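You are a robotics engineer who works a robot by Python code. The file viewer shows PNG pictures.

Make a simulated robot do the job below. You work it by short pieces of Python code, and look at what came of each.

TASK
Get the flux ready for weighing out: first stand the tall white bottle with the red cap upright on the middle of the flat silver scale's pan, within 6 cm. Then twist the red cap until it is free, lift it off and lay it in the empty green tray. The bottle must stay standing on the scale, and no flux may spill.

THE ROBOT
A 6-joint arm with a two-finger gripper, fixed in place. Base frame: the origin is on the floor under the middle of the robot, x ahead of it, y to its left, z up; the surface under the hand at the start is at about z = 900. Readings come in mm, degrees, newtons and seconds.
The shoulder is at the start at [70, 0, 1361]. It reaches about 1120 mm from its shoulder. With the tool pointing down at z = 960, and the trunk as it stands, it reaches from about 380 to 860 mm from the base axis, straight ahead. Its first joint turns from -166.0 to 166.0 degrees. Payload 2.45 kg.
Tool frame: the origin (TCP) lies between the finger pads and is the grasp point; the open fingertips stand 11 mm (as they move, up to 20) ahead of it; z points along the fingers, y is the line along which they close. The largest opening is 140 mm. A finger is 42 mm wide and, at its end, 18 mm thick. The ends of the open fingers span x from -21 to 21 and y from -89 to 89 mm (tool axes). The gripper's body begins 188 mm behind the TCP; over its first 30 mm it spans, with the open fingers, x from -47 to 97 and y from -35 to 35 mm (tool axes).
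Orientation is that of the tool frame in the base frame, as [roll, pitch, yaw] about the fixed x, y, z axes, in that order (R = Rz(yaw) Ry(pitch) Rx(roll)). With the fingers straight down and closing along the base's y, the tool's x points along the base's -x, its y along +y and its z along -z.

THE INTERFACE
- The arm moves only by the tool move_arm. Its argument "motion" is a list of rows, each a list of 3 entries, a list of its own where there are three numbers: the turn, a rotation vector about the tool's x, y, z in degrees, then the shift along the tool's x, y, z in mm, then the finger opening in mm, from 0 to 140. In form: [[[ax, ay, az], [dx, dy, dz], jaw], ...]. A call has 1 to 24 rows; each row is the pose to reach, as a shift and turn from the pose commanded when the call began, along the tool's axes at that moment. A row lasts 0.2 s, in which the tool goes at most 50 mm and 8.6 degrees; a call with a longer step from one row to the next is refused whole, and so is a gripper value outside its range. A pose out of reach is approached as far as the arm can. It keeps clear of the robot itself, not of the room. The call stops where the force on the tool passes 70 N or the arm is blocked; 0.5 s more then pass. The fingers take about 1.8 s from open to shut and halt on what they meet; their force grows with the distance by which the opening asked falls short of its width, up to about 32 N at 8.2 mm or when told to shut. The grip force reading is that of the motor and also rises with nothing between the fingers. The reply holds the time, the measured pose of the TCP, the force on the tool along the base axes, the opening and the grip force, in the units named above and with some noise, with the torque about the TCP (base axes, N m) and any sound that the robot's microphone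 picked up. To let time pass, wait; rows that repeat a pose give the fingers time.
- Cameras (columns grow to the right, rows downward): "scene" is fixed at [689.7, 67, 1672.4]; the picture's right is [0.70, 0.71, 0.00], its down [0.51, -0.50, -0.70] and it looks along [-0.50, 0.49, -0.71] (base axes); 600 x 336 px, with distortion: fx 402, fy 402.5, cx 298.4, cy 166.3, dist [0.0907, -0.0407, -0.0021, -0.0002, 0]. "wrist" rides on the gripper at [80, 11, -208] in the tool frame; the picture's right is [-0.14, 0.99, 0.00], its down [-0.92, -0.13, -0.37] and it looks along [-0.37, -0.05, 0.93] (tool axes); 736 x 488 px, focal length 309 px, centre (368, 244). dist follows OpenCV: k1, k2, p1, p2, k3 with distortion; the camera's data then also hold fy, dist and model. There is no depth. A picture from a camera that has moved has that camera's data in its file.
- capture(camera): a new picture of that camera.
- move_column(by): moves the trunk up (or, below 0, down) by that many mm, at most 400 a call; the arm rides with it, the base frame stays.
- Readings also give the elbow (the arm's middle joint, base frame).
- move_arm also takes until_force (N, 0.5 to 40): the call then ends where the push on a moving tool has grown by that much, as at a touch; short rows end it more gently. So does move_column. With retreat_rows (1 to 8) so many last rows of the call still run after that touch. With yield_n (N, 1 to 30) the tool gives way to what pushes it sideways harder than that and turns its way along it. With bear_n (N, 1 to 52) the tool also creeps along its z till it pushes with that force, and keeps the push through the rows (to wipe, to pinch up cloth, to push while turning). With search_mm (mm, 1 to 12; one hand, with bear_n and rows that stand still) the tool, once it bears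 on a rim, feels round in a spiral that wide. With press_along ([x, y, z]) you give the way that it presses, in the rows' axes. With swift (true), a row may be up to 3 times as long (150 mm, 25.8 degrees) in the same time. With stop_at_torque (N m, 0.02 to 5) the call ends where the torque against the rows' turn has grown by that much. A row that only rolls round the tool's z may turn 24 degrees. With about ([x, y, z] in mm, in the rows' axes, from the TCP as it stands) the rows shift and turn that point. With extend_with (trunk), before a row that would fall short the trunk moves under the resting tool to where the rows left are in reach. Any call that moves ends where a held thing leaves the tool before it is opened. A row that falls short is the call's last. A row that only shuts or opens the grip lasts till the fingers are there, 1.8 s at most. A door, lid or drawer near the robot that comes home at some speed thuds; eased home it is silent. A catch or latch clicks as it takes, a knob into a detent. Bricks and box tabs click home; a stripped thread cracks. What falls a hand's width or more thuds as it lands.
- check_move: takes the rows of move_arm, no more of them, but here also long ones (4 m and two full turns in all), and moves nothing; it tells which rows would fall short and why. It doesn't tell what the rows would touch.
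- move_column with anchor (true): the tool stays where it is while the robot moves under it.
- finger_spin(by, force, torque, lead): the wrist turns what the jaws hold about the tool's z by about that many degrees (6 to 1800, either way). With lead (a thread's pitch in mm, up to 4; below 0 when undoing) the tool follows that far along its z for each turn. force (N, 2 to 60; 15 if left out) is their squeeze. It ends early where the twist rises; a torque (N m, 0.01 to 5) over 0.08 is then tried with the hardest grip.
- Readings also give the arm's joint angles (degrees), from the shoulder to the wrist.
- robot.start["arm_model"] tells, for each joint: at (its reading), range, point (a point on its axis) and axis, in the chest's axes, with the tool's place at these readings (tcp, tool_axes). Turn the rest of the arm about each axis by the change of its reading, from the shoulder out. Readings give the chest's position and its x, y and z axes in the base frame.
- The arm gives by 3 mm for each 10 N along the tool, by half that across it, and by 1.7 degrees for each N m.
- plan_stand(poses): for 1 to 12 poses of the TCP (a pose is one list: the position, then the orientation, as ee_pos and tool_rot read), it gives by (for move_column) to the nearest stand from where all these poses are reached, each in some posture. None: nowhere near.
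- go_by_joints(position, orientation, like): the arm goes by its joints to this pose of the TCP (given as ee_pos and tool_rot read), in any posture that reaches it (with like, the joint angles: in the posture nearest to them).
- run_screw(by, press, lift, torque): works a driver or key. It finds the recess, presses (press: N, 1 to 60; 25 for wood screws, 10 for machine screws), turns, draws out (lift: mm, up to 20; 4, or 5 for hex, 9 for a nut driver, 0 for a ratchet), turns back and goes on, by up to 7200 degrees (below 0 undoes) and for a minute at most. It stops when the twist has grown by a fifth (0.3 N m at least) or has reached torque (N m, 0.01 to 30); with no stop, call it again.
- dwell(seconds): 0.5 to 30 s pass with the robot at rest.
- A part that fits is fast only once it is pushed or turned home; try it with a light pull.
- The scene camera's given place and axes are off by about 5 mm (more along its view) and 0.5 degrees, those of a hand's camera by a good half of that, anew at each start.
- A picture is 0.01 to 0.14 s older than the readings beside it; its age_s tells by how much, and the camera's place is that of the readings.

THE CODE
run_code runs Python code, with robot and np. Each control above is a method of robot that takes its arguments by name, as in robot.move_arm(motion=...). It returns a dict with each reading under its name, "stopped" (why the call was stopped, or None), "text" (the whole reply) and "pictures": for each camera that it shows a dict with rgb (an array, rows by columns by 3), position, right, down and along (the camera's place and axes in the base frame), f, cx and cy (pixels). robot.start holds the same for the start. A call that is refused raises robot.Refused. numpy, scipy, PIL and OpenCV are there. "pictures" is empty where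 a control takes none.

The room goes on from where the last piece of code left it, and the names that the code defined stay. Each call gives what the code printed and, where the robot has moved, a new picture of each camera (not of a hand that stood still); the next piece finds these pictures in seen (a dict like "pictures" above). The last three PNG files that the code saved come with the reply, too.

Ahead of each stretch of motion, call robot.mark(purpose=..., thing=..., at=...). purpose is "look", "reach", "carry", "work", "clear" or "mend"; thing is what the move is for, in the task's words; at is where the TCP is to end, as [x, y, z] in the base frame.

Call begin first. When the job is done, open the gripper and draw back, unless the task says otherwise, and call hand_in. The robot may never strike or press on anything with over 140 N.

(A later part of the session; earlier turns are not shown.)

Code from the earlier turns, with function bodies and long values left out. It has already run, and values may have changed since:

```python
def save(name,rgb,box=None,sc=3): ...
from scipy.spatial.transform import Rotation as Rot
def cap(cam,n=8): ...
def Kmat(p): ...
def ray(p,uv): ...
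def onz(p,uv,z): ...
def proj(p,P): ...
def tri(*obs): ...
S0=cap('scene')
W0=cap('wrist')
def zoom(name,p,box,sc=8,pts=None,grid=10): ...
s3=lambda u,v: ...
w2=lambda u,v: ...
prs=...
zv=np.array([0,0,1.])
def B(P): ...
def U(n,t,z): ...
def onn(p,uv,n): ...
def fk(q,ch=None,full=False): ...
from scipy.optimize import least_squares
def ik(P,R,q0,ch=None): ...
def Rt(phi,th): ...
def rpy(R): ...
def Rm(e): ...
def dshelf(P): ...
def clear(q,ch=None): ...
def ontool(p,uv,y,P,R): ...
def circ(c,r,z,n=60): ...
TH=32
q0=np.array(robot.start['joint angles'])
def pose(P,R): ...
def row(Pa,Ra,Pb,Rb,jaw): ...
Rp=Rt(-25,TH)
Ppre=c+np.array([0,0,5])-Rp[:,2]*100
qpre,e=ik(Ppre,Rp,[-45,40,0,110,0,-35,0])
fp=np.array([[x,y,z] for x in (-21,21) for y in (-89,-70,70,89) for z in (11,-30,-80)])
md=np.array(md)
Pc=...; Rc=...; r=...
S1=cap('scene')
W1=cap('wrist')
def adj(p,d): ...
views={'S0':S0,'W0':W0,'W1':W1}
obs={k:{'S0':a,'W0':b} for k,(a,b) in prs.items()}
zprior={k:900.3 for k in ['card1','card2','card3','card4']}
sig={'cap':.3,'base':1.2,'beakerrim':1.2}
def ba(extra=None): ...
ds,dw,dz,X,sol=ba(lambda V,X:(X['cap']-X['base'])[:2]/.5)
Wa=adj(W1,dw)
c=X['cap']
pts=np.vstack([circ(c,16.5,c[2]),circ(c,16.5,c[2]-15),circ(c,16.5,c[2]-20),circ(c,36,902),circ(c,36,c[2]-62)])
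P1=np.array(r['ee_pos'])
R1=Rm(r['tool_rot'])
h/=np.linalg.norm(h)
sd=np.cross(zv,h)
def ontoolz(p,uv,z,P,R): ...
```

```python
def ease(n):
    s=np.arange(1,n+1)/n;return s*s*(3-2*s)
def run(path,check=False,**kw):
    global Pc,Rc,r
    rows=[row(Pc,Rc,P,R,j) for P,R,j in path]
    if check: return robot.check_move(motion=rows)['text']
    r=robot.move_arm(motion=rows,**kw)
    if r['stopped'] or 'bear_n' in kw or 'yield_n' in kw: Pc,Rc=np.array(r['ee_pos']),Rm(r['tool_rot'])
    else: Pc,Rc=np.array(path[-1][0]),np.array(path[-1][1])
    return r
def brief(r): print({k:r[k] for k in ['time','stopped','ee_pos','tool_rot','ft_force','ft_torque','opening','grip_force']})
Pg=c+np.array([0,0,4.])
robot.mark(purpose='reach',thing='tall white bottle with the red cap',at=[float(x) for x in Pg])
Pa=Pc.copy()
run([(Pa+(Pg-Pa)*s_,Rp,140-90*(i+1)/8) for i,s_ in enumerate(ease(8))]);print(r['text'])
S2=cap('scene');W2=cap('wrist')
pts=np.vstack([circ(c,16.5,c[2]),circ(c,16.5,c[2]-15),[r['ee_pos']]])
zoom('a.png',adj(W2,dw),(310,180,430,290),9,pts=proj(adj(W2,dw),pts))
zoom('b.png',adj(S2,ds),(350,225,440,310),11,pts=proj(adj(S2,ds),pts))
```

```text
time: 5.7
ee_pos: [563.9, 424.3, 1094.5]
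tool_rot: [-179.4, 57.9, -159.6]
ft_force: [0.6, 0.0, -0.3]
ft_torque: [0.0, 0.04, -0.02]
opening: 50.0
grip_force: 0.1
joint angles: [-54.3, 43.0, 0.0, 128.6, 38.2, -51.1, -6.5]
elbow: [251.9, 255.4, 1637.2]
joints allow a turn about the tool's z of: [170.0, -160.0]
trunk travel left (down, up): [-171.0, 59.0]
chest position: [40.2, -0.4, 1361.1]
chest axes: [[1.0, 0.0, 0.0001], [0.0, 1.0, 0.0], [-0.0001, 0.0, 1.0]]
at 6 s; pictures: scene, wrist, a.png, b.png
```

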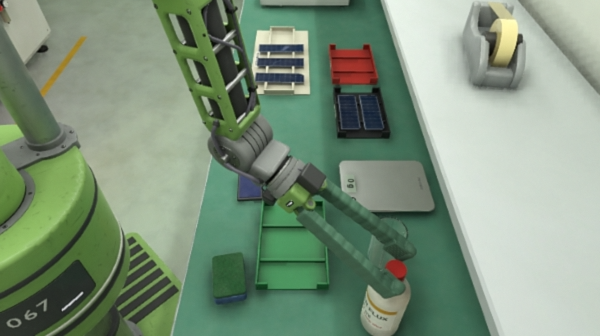

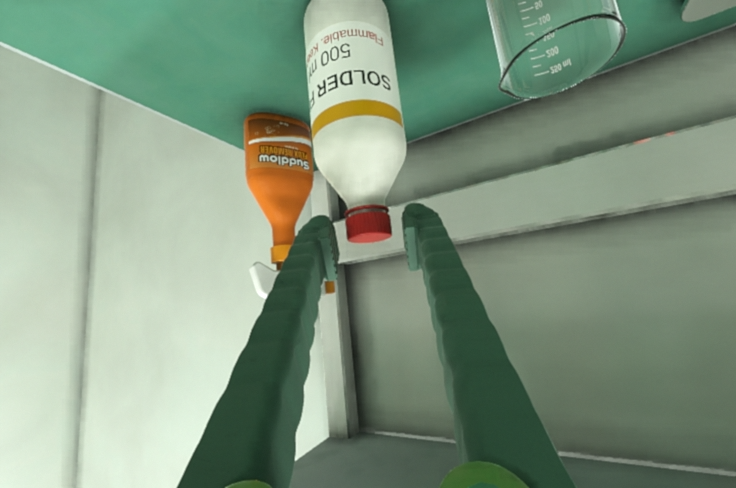

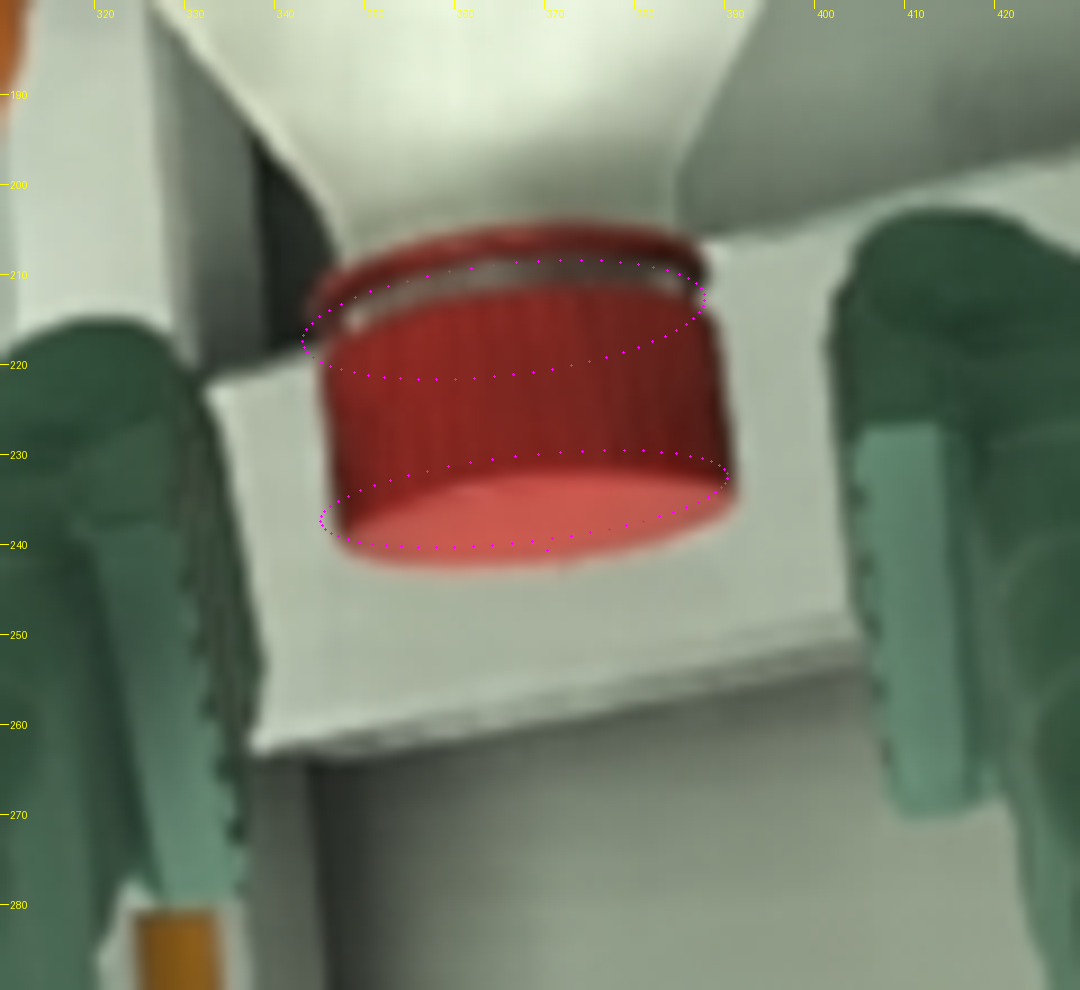

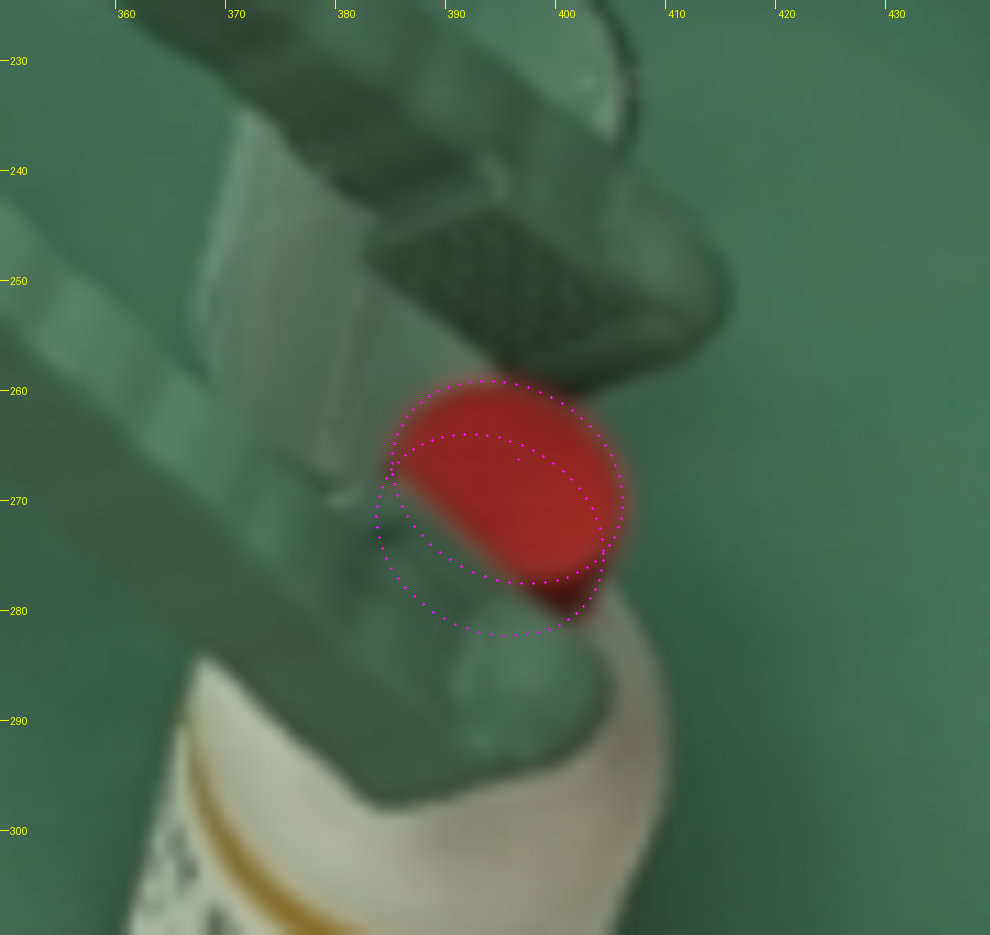

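```python
P2=np.array(r['ee_pos']);R2=Rm(r['tool_rot'])
Sa=adj(S2,ds);Wa=adj(W2,dw)
print([ontool(Sa,uv,26,P2,R2) for uv in [(382.5,248),(394,243.5),(410,253.5),(398,259)]])
c2,e=tri((Sa,(395.6,268.2)),(Wa,(369.2,237.2)));print(c2,e,R2.T@(c2-P2))
pad=np.array([[x,y*(25+0.1*z),z] for y in (-1,1) for x in np.linspace(-15,15,7) for z in np.linspace(-17,15,9) if abs(x)==15 or z in(-17,15)])
zoom('a.png',Wa,(310,180,430,290),9,pts=proj(Wa,P2+pad@R2.T))
zoom('b.png',Sa,(350,225,440,310),11,pts=proj(Sa,P2+pad@R2.T))
S0a=adj(S0,ds)
sc=np.array([onz(S0a,uv,918.5) for uv in [(338,160),(420,160),(436,210.5),(343.5,209.5)]]);print([B(p) for p in sc],B(sc.mean(0)),sc.mean(0))
print('tray',[B(onz(S0a,uv,920)) for uv in [(262,200),(323,200.3),(328.5,283),(255,283)]])
print('sponge',[B(onz(S0a,uv,930)) for uv in [(212,256),(243,252),(246,293),(213,298)]])
```

```text
[array([ 19.12,  26.  , -23.67]), array([ -8.84,  26.  , -22.92]), array([-15.03,  26.  ,   6.31]), array([15.52, 26.  ,  8.07])]
[ 563.91  423.02 1091.53] [0.8, 0.8] [ 2.75 -1.19  1.22]
[array([648.65, 321.11, 918.5 ]), array([864.97, 321.07, 918.5 ]), array([866.  , 152.72, 918.5 ]), array([649.63, 154.7 , 918.5 ])] [757.31 237.4  918.5 ] [367.63 703.37 918.5 ]
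tray [array([455.01, 182.32, 920.  ]), array([602.26, 181.47, 920.  ]), array([603.19, -34.54, 920.  ]), array([454.28, -34.32, 920.  ])]
sponge [array([360.6 ,  22.32, 930.  ]), array([424.58,  31.57, 930.  ]), array([439.4 , -60.69, 930.  ]), array([376.7 , -70.34, 930.  ])]
at 6 s; pictures: a.png, b.png
```

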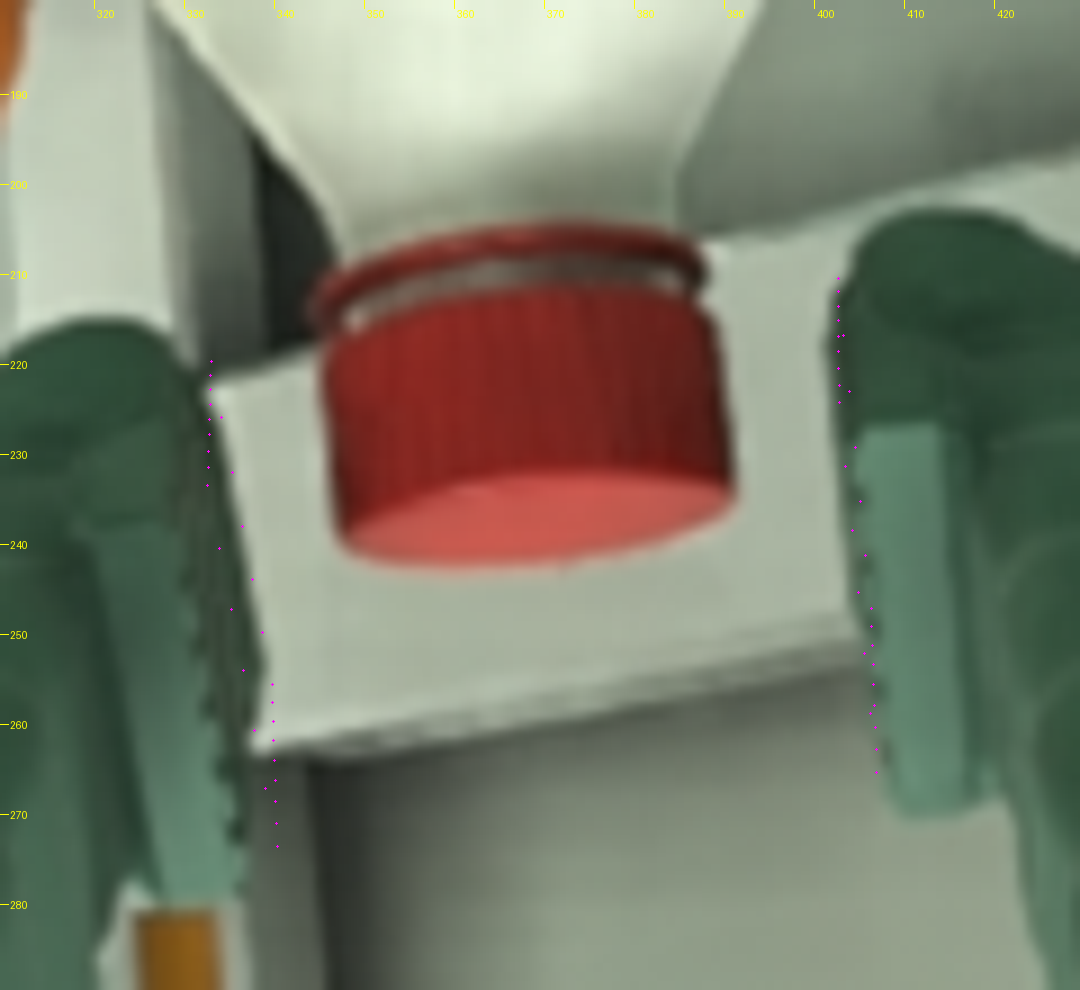

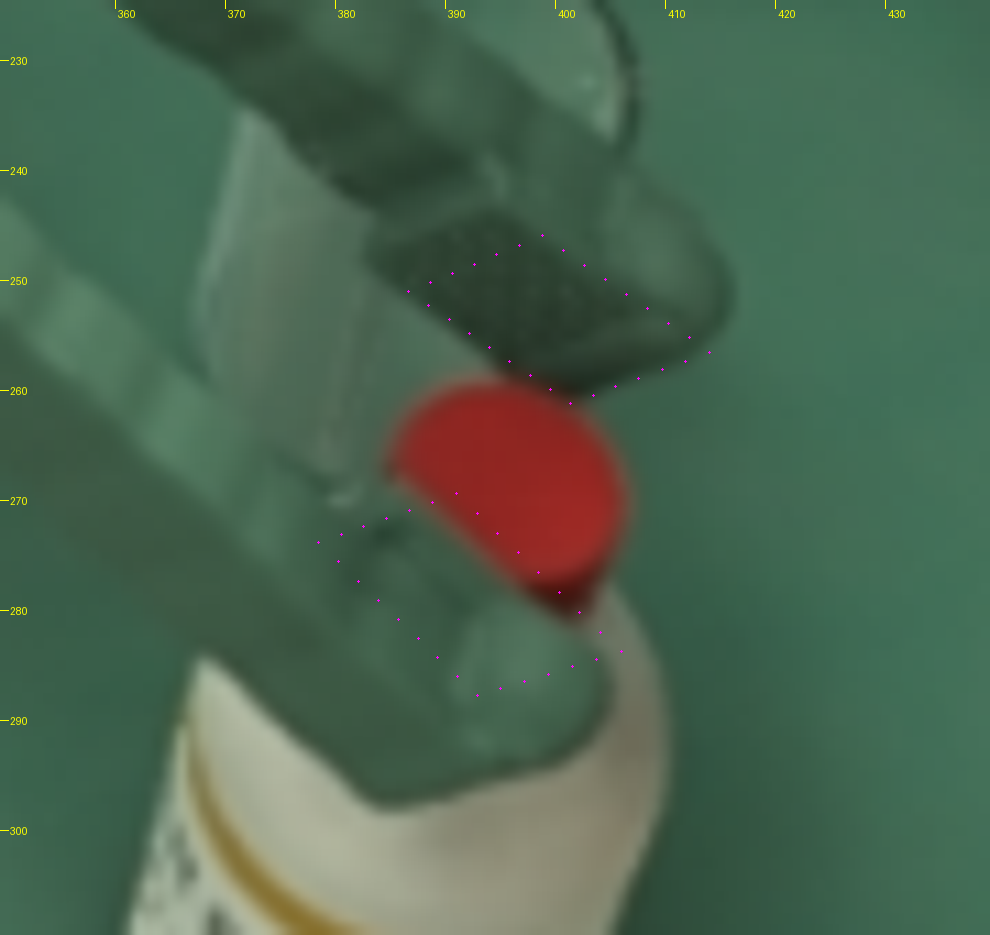

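```python
c=c2.copy()
def hv(phi): a=np.radians(45+phi);return np.array([np.cos(a),np.sin(a),0])
def gp(ctop,phi): return ctop+4*hv(phi)+2*zv
Pg=gp(c,-25)
robot.mark(purpose='reach',thing='tall white bottle with the red cap',at=[float(x) for x in Pg])
run([(Pg,Rp,44),(Pg,Rp,0),(Pg,Rp,0)]);brief(r)
from scipy.interpolate import CubicSpline
def spline(way,n):
    way=np.array(way,float);d=np.r_[0,np.cumsum(np.linalg.norm(np.diff(way,axis=0),axis=1))]
    cs=CubicSpline(d,way,bc_type='natural');return cs(ease(n)*d[-1])
cb=B(c);CS=U(752,237,c[2]+18.5)
way=[c,U(cb[0]-4,cb[1]+2,c[2]+25),U(655,-60,c[2]+58),U(622,42,c[2]+62),U(660,160,c[2]+62),U(738,228,c[2]+50),CS+8*zv]
pp=spline(way,24)
print(np.array([B(p) for p in pp]));print('beaker gap',min(np.linalg.norm((p-X['beakerrim'])[:2]) for p in pp)-74)
carry=[(gp(p,-25),Rp,0) for p in pp]
print(run(carry,check=True))
W3=cap('wrist');zoom('a.png',W3,(310,180,430,290),9)
```

```text
{'time': 7.1, 'stopped': None, 'ee_pos': [567.2, 424.6, 1094.6], 'tool_rot': [-179.5, 58.0, -159.8], 'ft_force': [0.1, -1.1, 0.0], 'ft_torque': [0.03, 0.0, -0.01], 'opening': 32.0, 'grip_force': 32.1}
[[ 697.68  -99.6  1093.92]
 [ 697.06  -99.46 1100.75]
 [ 695.41  -98.64 1111.15]
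 [ 690.77  -95.34 1123.19]
 [ 681.28  -87.46 1134.59]
 [ 667.47  -74.28 1143.94]
 [ 652.24  -56.33 1150.56]
 [ 639.27  -34.83 1154.41]
 [ 629.73  -10.4  1155.68]
 [ 623.95   16.26 1155.  ]
 [ 621.98   44.21 1153.4 ]
 [ 623.71   72.48 1151.94]
 [ 629.44  100.2  1151.13]
 [ 639.37  126.63 1151.27]
 [ 653.41  151.05 1152.63]
 [ 671.09  172.92 1155.2 ]
 [ 690.33  191.63 1157.27]
 [ 708.48  206.73 1156.61]
 [ 723.72  218.14 1152.25]
 [ 735.21  226.13 1144.46]
 [ 742.97  231.26 1134.76]
 [ 747.99  234.48 1125.95]
 [ 750.98  236.36 1120.08]
 [ 752.    237.   1118.03]]
beaker gap 33.40974601916378
would fall short: row 17 (row 17: the arm would meet the robot's body; short by 23.0 mm and 0.0 degrees; another posture of the arm reaches the last pose; with extend_with the robot looks for a place from which the rows are in reach)
at 7 s; pictures: scene, wrist, a.png
```

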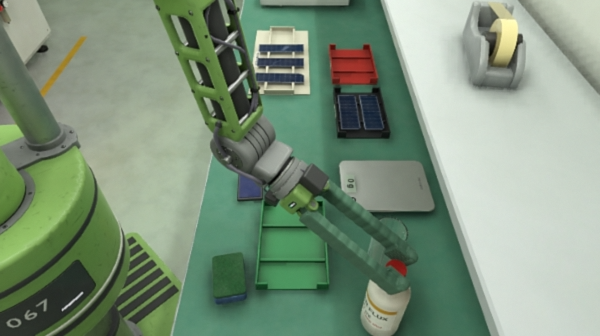

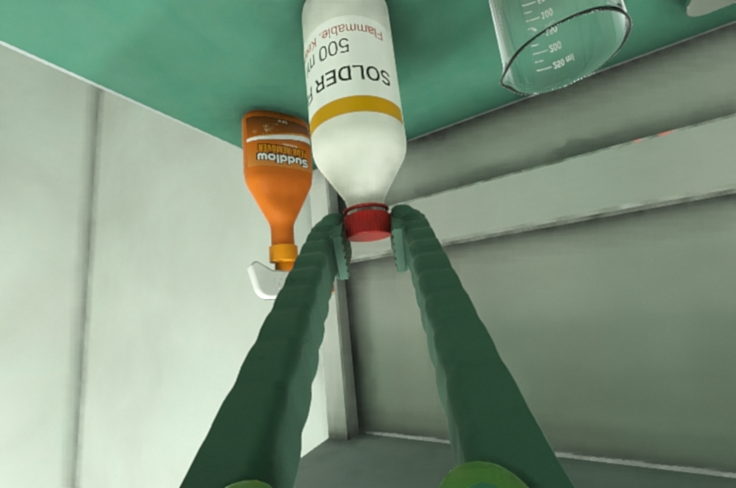

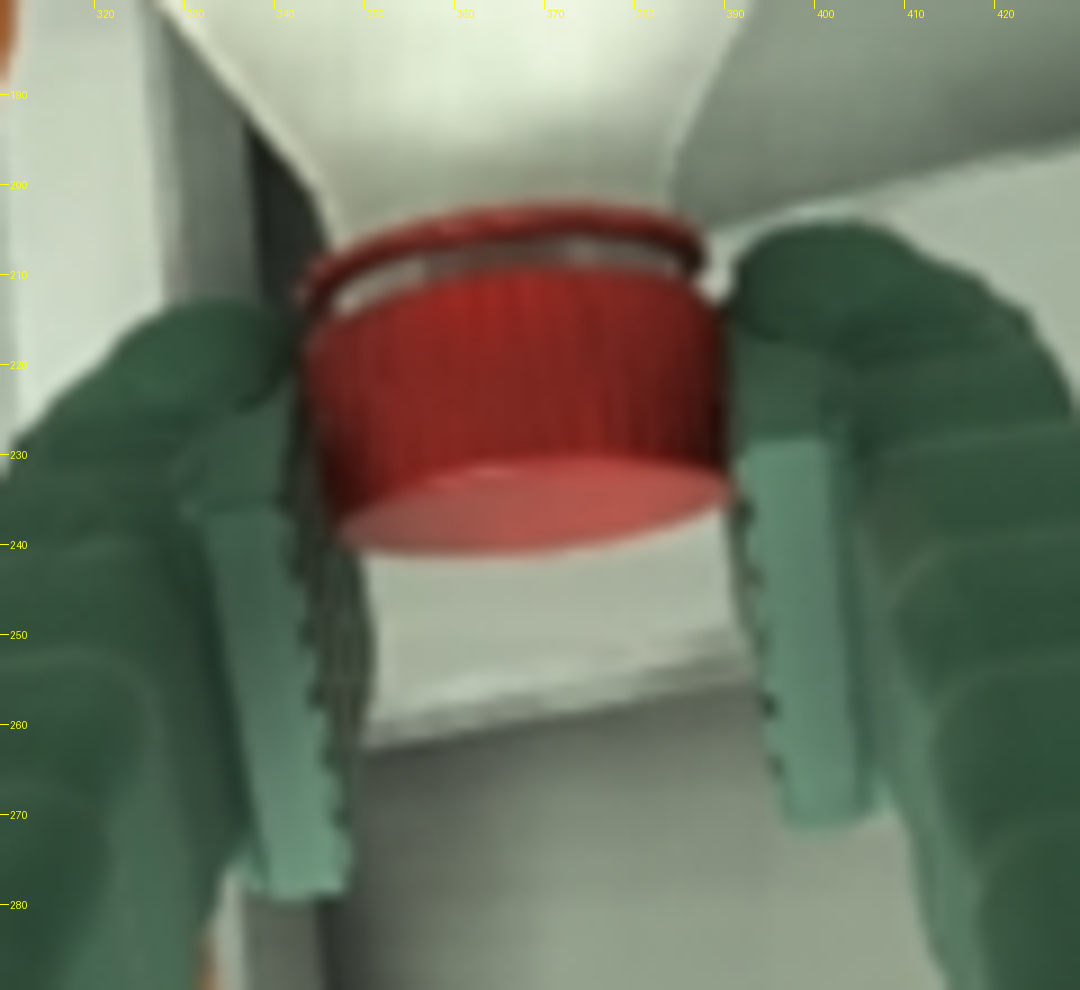

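```python
qn=np.array(r['joint angles'])
for i in [14,15,16,17,20,23]: print(i+1,ik(*carry[i][:2],qn)[0])
for pe in [-22,-20,-18,-15,-10]:
    ph=-25+(pe+25)*np.minimum(ease(24)/0.7,1)
    cr=[(gp(p,f),Rt(f,TH),0) for p,f in zip(pp,ph)]
    print(pe,min(ik(*x[:2],qn)[0][0] for x in cr[14:]),run(cr,check=True))
    cr2=cr[1::2]+[(gp(CS,f),Rt(f,TH),0) for f in np.linspace(pe,60,12)]
    print('   ',run(cr2,check=True))
```

```text
15 [-85.97  38.58   0.   118.19  82.05 -51.45 -27.44]
16 [-86.53  40.28   0.   113.22  85.17 -51.32 -31.63]
17 [-86.66  42.12   0.   108.22  87.81 -51.19 -35.67]
18 [-86.58  44.14   0.   103.63  89.82 -51.09 -38.97]
21 [-86.15  50.14   0.    94.63  91.89 -50.9  -42.83]
24 [-86.    52.85   0.    91.96  91.74 -50.81 -42.79]
-22 -86.01833943274546 every row is in reach
    every row is in reach
-20 -85.52958289723735 every row is in reach
    every row is in reach
-18 -84.99287623273185 every row is in reach
    every row is in reach
-15 -84.12670402704693 every row is in reach
    every row is in reach
-10 -82.46378375481822 every row is in reach
    every row is in reach
at 7 s; pictures: scene, wrist
```

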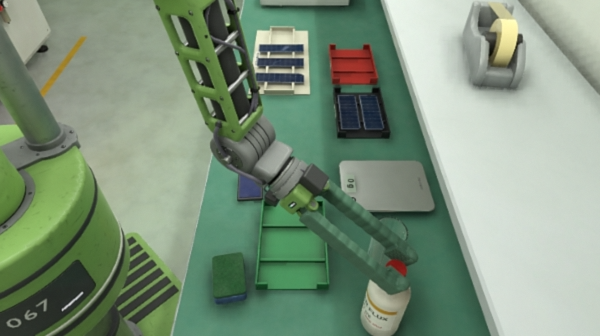

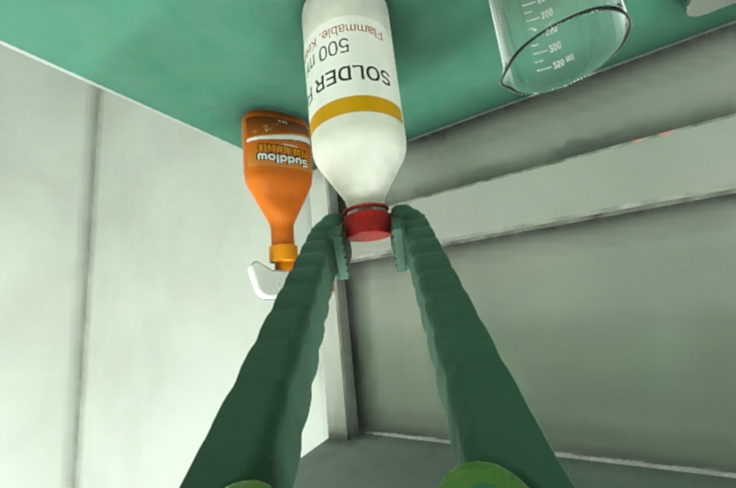

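```python
PH0=-20
ph=-25+(PH0+25)*np.minimum(ease(24)/0.7,1)
carry=[(gp(p,f),Rt(f,TH),0) for p,f in zip(pp,ph)]
robot.mark(purpose='carry',thing='tall white bottle with the red cap',at=[float(x) for x in gp(CS,PH0)])
run(carry);print(r['text'])
S4=cap('scene');W4=cap('wrist')
zoom('a.png',W4,(310,180,430,290),9)
zoom('b.png',S4,(320,80,460,220),7)
```

```text
time: 12.2
ee_pos: [368.5, 701.8, 1119.8]
tool_rot: [179.6, 57.9, -155.4]
ft_force: [-0.3, -0.1, -3.6]
ft_torque: [0.0, -0.04, -0.02]
opening: 32.0
grip_force: 31.7
joint angles: [-84.9, 50.8, 0.0, 96.7, 84.1, -47.4, -38.7]
elbow: [100.4, 345.8, 1593.5]
joints allow a turn about the tool's z of: [210.0, -130.0]
trunk travel left (down, up): [-171.0, 59.0]
chest position: [40.4, -0.0, 1361.0]
chest axes: [[1.0, 0.0, -0.0001], [0.0, 1.0, -0.0002], [0.0001, 0.0002, 1.0]]
at 12 s; pictures: scene, wrist, a.png, b.png
```

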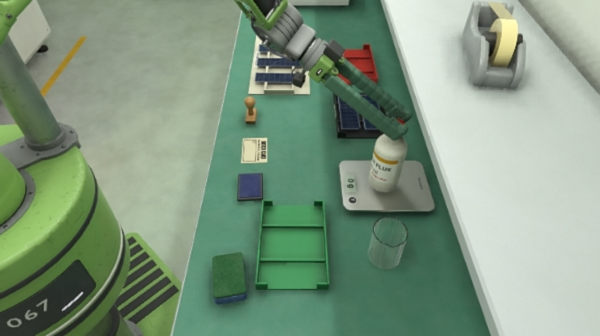

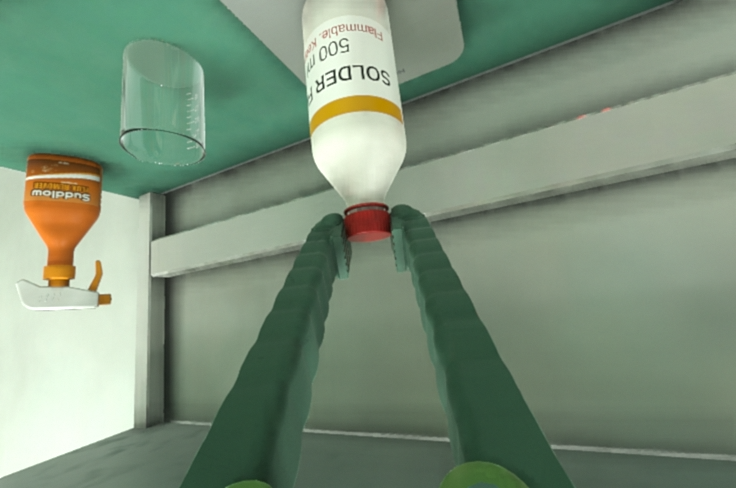

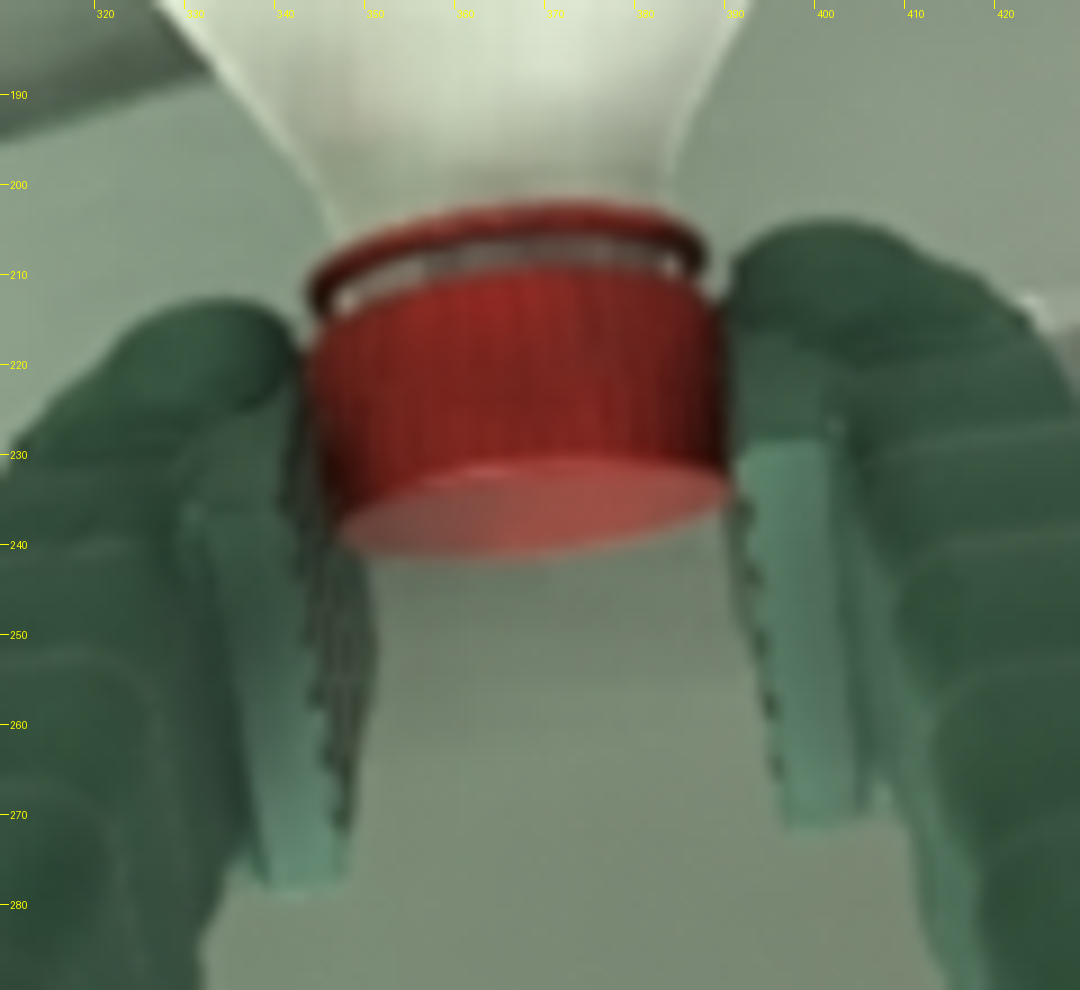

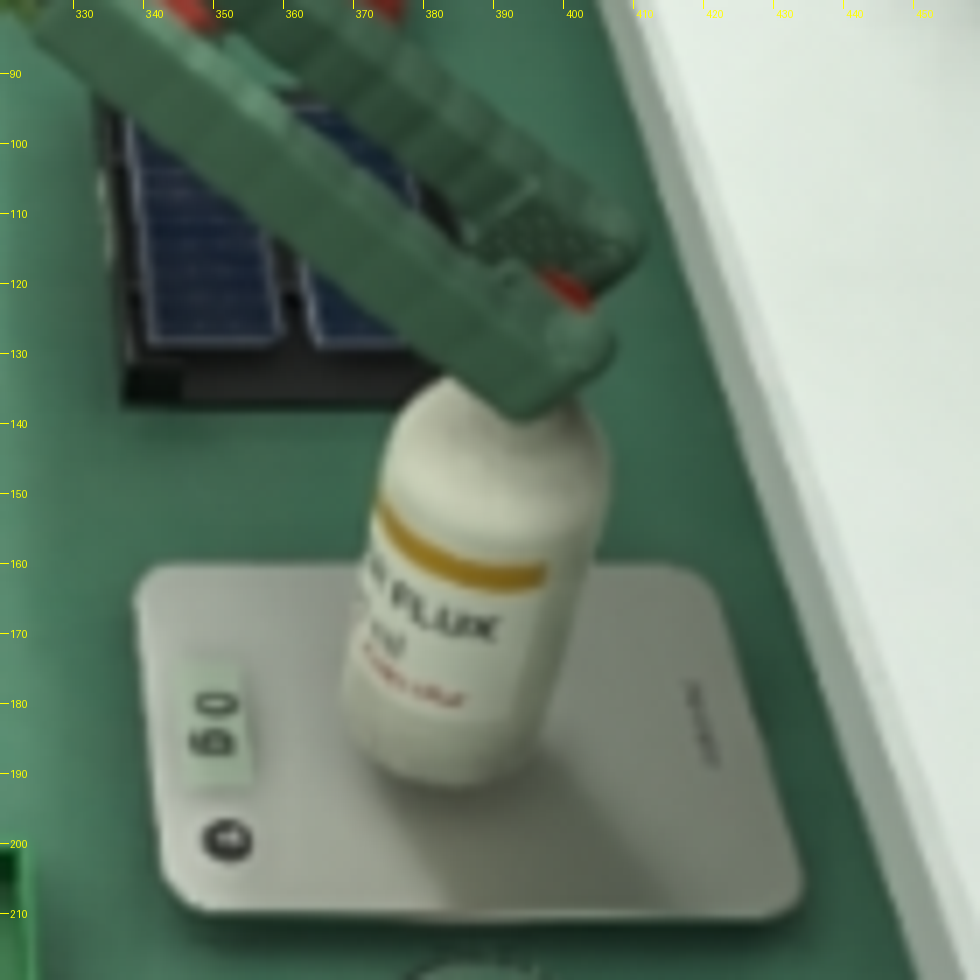

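```python
Pa=Pc.copy();Ra=Rc.copy()
run([(Pa-zv*d,Ra,0) for d in [2.5,4.5,6,7.5,9,10,11,12,13,14]],until_force=3.0);print(r['text'])
```

```text
time: 13.8
ee_pos: [368.6, 701.6, 1112.8]
tool_rot: [179.6, 57.9, -155.4]
ft_force: [-0.5, -0.3, -3.7]
ft_torque: [0.0, 0.03, 0.02]
opening: 32.0
grip_force: 32.3
joint angles: [-84.8, 51.7, 0.0, 96.3, 83.7, -47.3, -38.1]
elbow: [102.2, 350.6, 1587.8]
joints allow a turn about the tool's z of: [210.0, -130.0]
trunk travel left (down, up): [-171.0, 59.0]
chest position: [40.4, -0.1, 1361.0]
chest axes: [[1.0, 0.0, -0.0001], [0.0, 1.0, -0.0002], [0.0001, 0.0002, 1.0]]
stopped in row 6: the force on the tool changed by as much as was asked; the commanded pose now lies on the row's line, as far along as the tool got
at 14 s; pictures: scene, wrist
```

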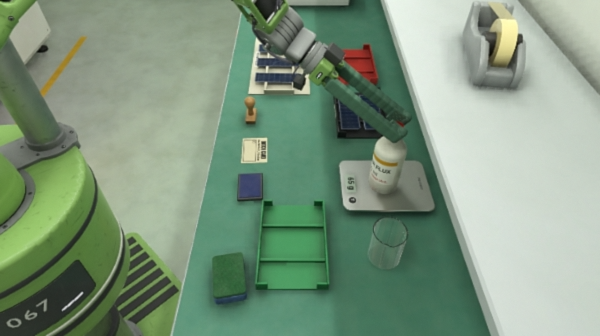

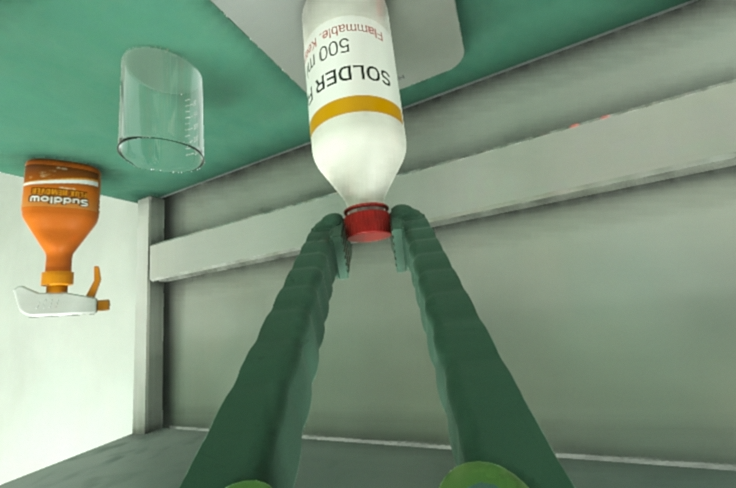

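```python
Pc=np.array([Pa[0],Pa[1],r['ee_pos'][2]]);Rc=Ra.copy()
Pd=Pc-0.8*zv
run([(Pd,Rc,0),(Pd,Rc,42)]);print(r['text'])
S5=cap('scene');W5=cap('wrist')
zoom('a.png',W5,(310,180,430,290),9)
zoom('b.png',S5,(320,80,460,220),7)
```

```text
time: 14.7
ee_pos: [368.6, 702.0, 1113.0]
tool_rot: [-179.6, 58.0, -154.7]
ft_force: [0.0, 0.0, 0.6]
ft_torque: [0.0, 0.03, -0.03]
opening: 42.4
grip_force: 0.2
joint angles: [-84.9, 51.9, 0.0, 96.0, 84.0, -47.7, -38.7]
elbow: [102.0, 352.0, 1587.3]
joints allow a turn about the tool's z of: [210.0, -130.0]
trunk travel left (down, up): [-171.0, 59.0]
chest position: [40.2, -0.2, 1361.1]
chest axes: [[1.0, 0.0, 0.0001], [0.0, 1.0, -0.0001], [-0.0001, 0.0001, 1.0]]
at 15 s; pictures: scene, wrist, a.png, b.png
```

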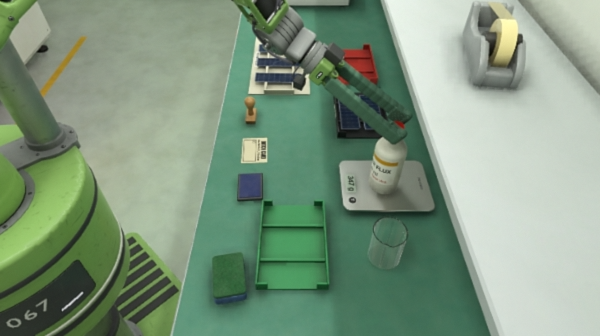

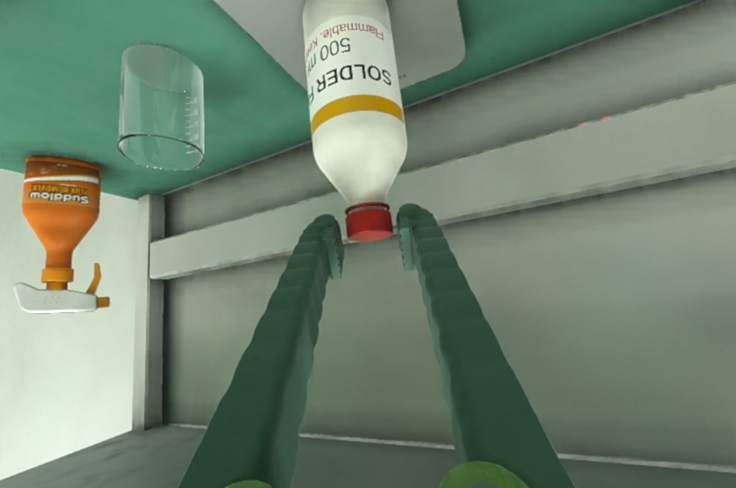

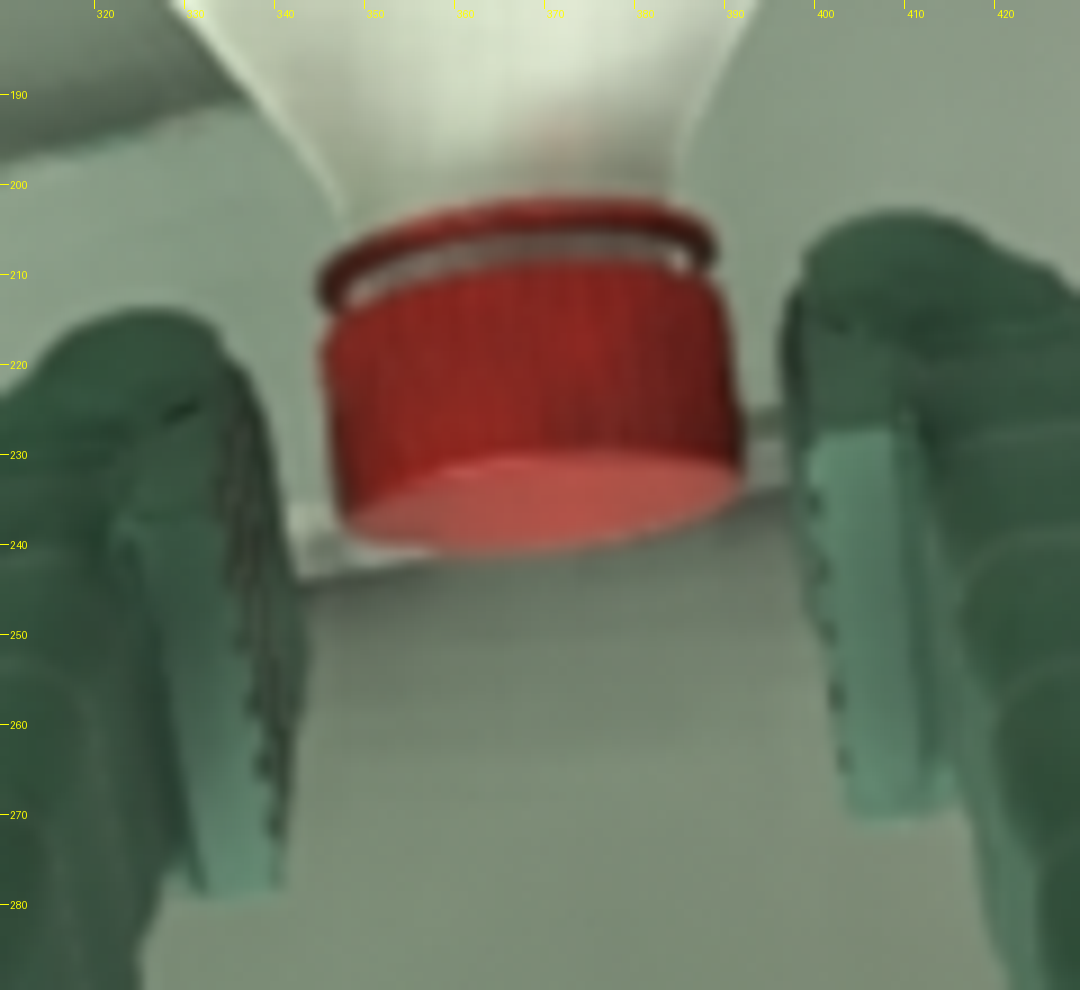

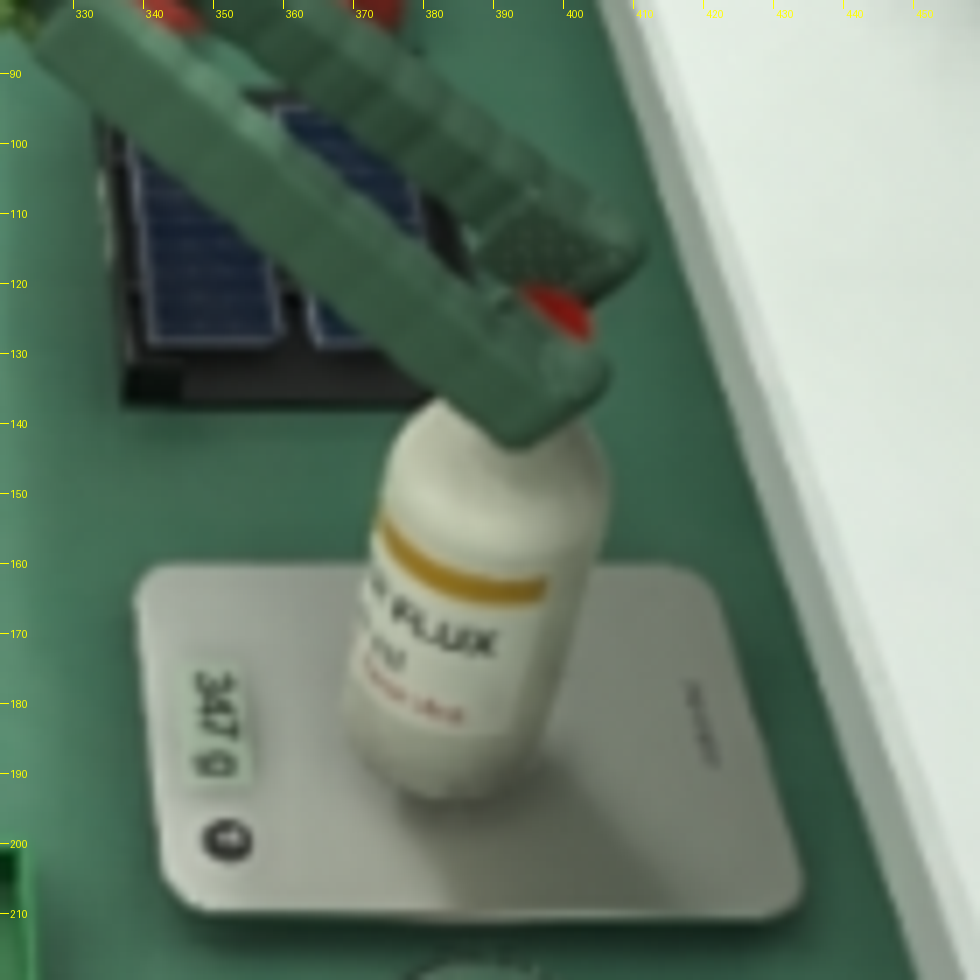

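```python
def capfit(W):
    Wa=adj(W,dw);im=W['rgb'].astype(float)
    red=(im[...,0]-im[...,1])/(im[...,0]+im[...,1]+10)
    m=(red>0.17);m[:170]=0;m[290:]=0;m[:,:320]=0;m[:,420:]=0
    v,u=np.nonzero(m);a=0.99*(u-368)-0.14*(v-244);b=0.14*(u-368)+0.99*(v-244)
    top=np.percentile(b,99.5);sel=(b>top-20)&(b<top-8)
    ac=a[sel].mean();w=sel.sum()/12
    bc=top-4.3
    uv=(368+0.99*ac+0.14*bc,244-0.14*ac+0.99*bc)
    return uv,w,top-np.percentile(b,0.5)
for W in (W2,W3,W5): print(capfit(W))
def cappos(W,dist=None):
    uv,w,h=capfit(W);o,v=ray(adj(W,dw),uv)
    return o+v*(dist or D2*capfit(W2)[1]/w)
D2=np.linalg.norm(c-adj(W2,dw)['position'])
print(cappos(W2),c,cappos(W5),CS)
CT=Pc-4*hv(PH0)-2*zv
print('axis',CT)
def tp(phi,F=0,dz=0): return gp(CT,phi)+F*(0.0675*hv(phi)-0.192*zv)+dz*zv
robot.mark(purpose='work',thing='red cap',at=[float(x) for x in tp(55)])
R_=Rt(PH0,TH)
run([(tp(PH0),R_,0),(tp(PH0,7),R_,0),(tp(PH0,14),R_,0),(tp(PH0,20),R_,0)]);brief(r)
if not r['stopped'] and np.hypot(*r['ft_force'][:2])<5 and r['ft_force'][2]>12:
    run([(tp(f,20),Rt(f,TH),0) for f in [-18,-15,-11,-7,-3,1,5]]);print(r['text'])
S6=cap('scene');W6=cap('wrist')
zoom('a.png',W6,(310,180,430,290),9)
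zoom('b.png',S6,(320,80,460,220),7)
```

```text
code19:8: RuntimeWarning: Mean of empty slice.
  ac=a[sel].mean();w=sel.sum()/12
numpy/_core/_methods.py:144: RuntimeWarning: invalid value encountered in scalar divide
  ret = ret.dtype.type(ret / rcount)
((np.float64(nan), np.float64(nan)), np.float64(0.0), np.float64(76.80950000000001))
((np.float64(368.4111072747253), np.float64(235.73856776923077)), np.float64(45.5), np.float64(36.8482))
((np.float64(370.18126336871507), np.float64(235.48849511452514)), np.float64(44.75), np.float64(37.4631))
code19:15: RuntimeWarning: invalid value encountered in scalar divide
  return o+v*(dist or D2*capfit(W2)[1]/w)
[nan nan nan] [ 563.91  423.02 1091.53] [ 162.76  618.62 1153.2 ] [ 364.16  699.33 1110.03]
axis [ 364.16  699.33 1110.  ]
{'time': 16.1, 'stopped': None, 'ee_pos': [368.6, 701.7, 1112.6], 'tool_rot': [-179.7, 58.1, -154.8], 'ft_force': [0.1, -0.1, 9.5], 'ft_torque': [-0.06, 0.06, -0.02], 'opening': 31.9, 'grip_force': 31.9}
at 16 s; pictures: scene, wrist, a.png, b.png
```

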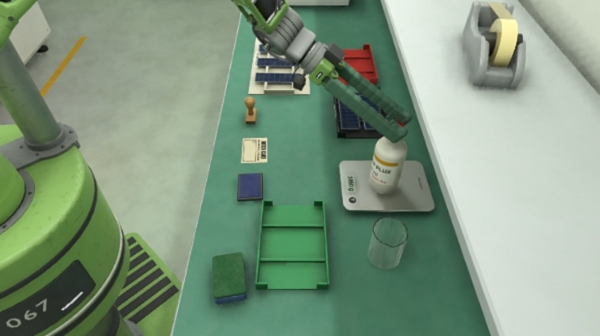

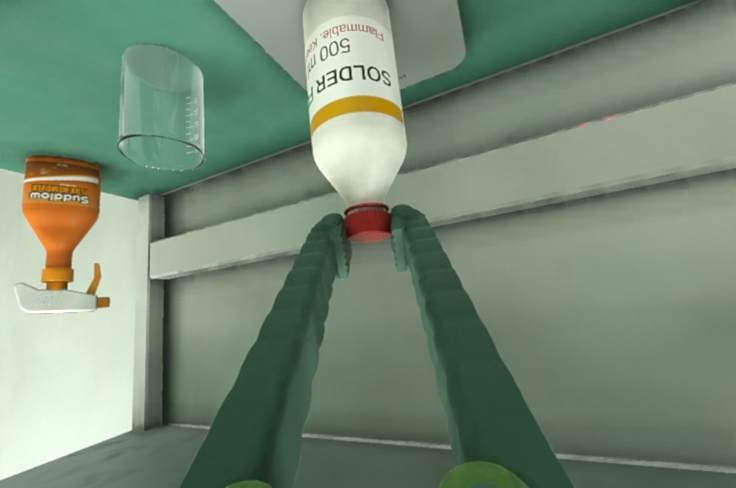

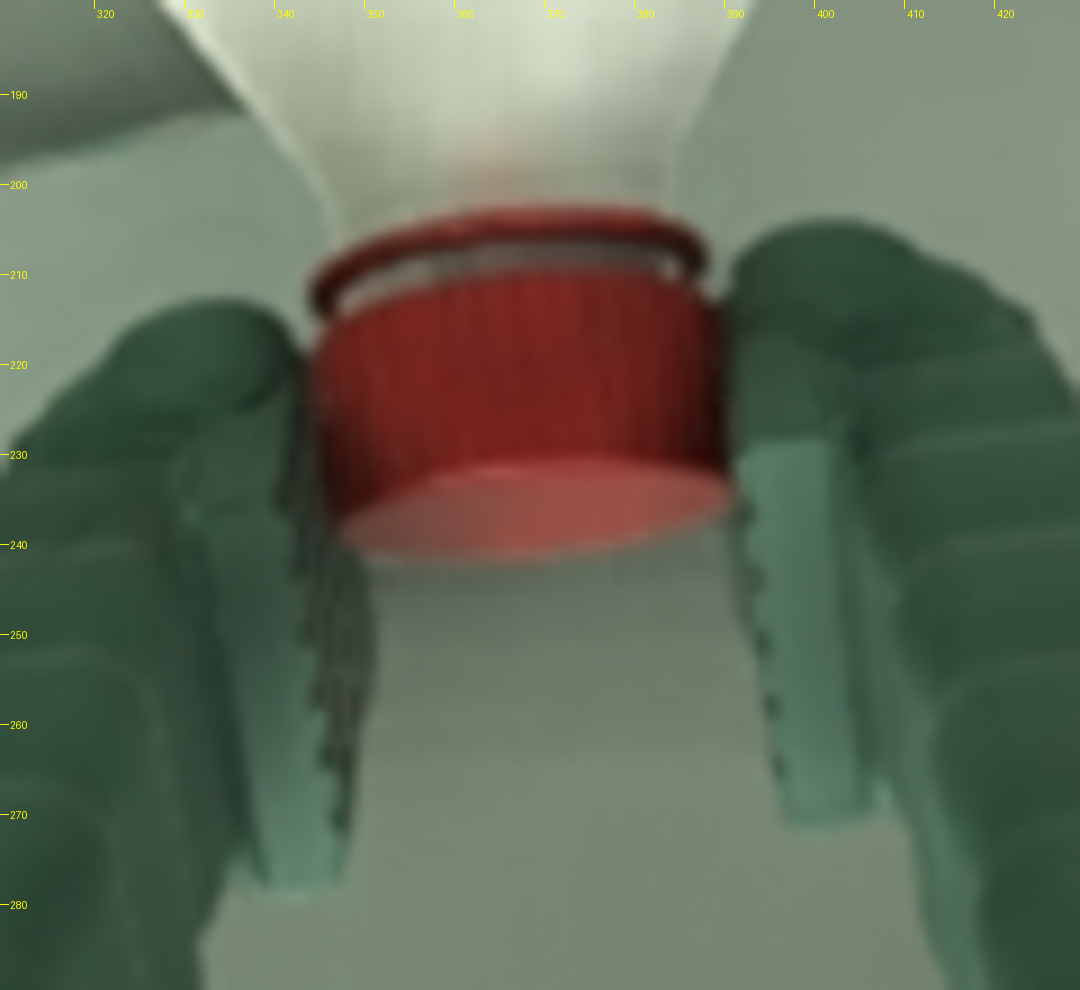

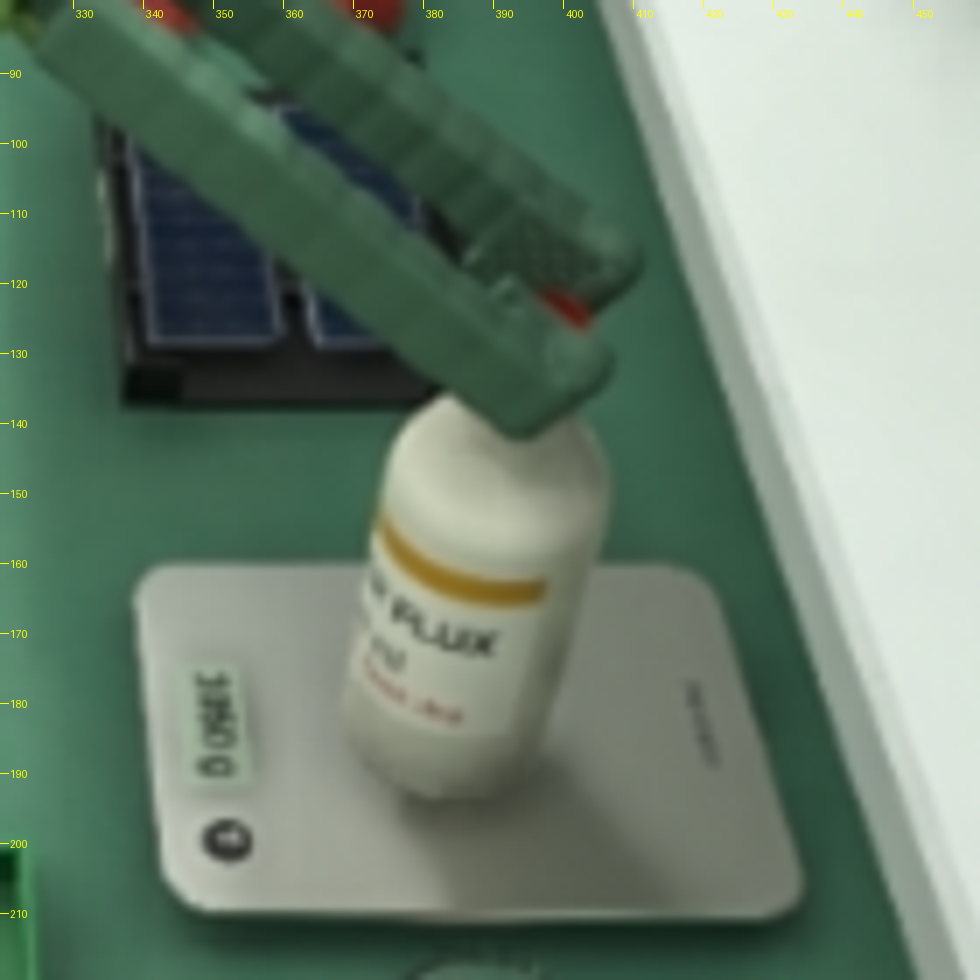

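```python
run([(tp(PH0,27),R_,0),(tp(PH0,33),R_,0)]+[(tp(f,33),Rt(f,TH),0) for f in [-18,-15,-11,-7,-3,1,5]]);print(r['text'])
S7=cap('scene');W7=cap('wrist')
zoom('a.png',W7,(310,180,430,290),9)
zoom('b.png',S7,(320,80,460,220),7)
```

```text
time: 18.3
ee_pos: [368.9, 704.5, 1112.2]
tool_rot: [179.7, 58.6, -130.7]
ft_force: [0.1, -0.2, 10.8]
ft_torque: [-0.06, 0.0, -0.13]
opening: 31.9
grip_force: 31.6
joint angles: [-76.1, 46.5, 0.0, 111.3, 36.5, -39.5, -15.1]
elbow: [150.0, 319.5, 1618.0]
joints allow a turn about the tool's z of: [180.0, -150.0]
trunk travel left (down, up): [-171.0, 59.0]
chest position: [40.4, -2.2, 1360.9]
chest axes: [[1.0, 0.0001, 0.0001], [-0.0001, 1.0, 0.0008], [-0.0001, -0.0008, 1.0]]
at 18 s; pictures: scene, wrist, a.png, b.png
```

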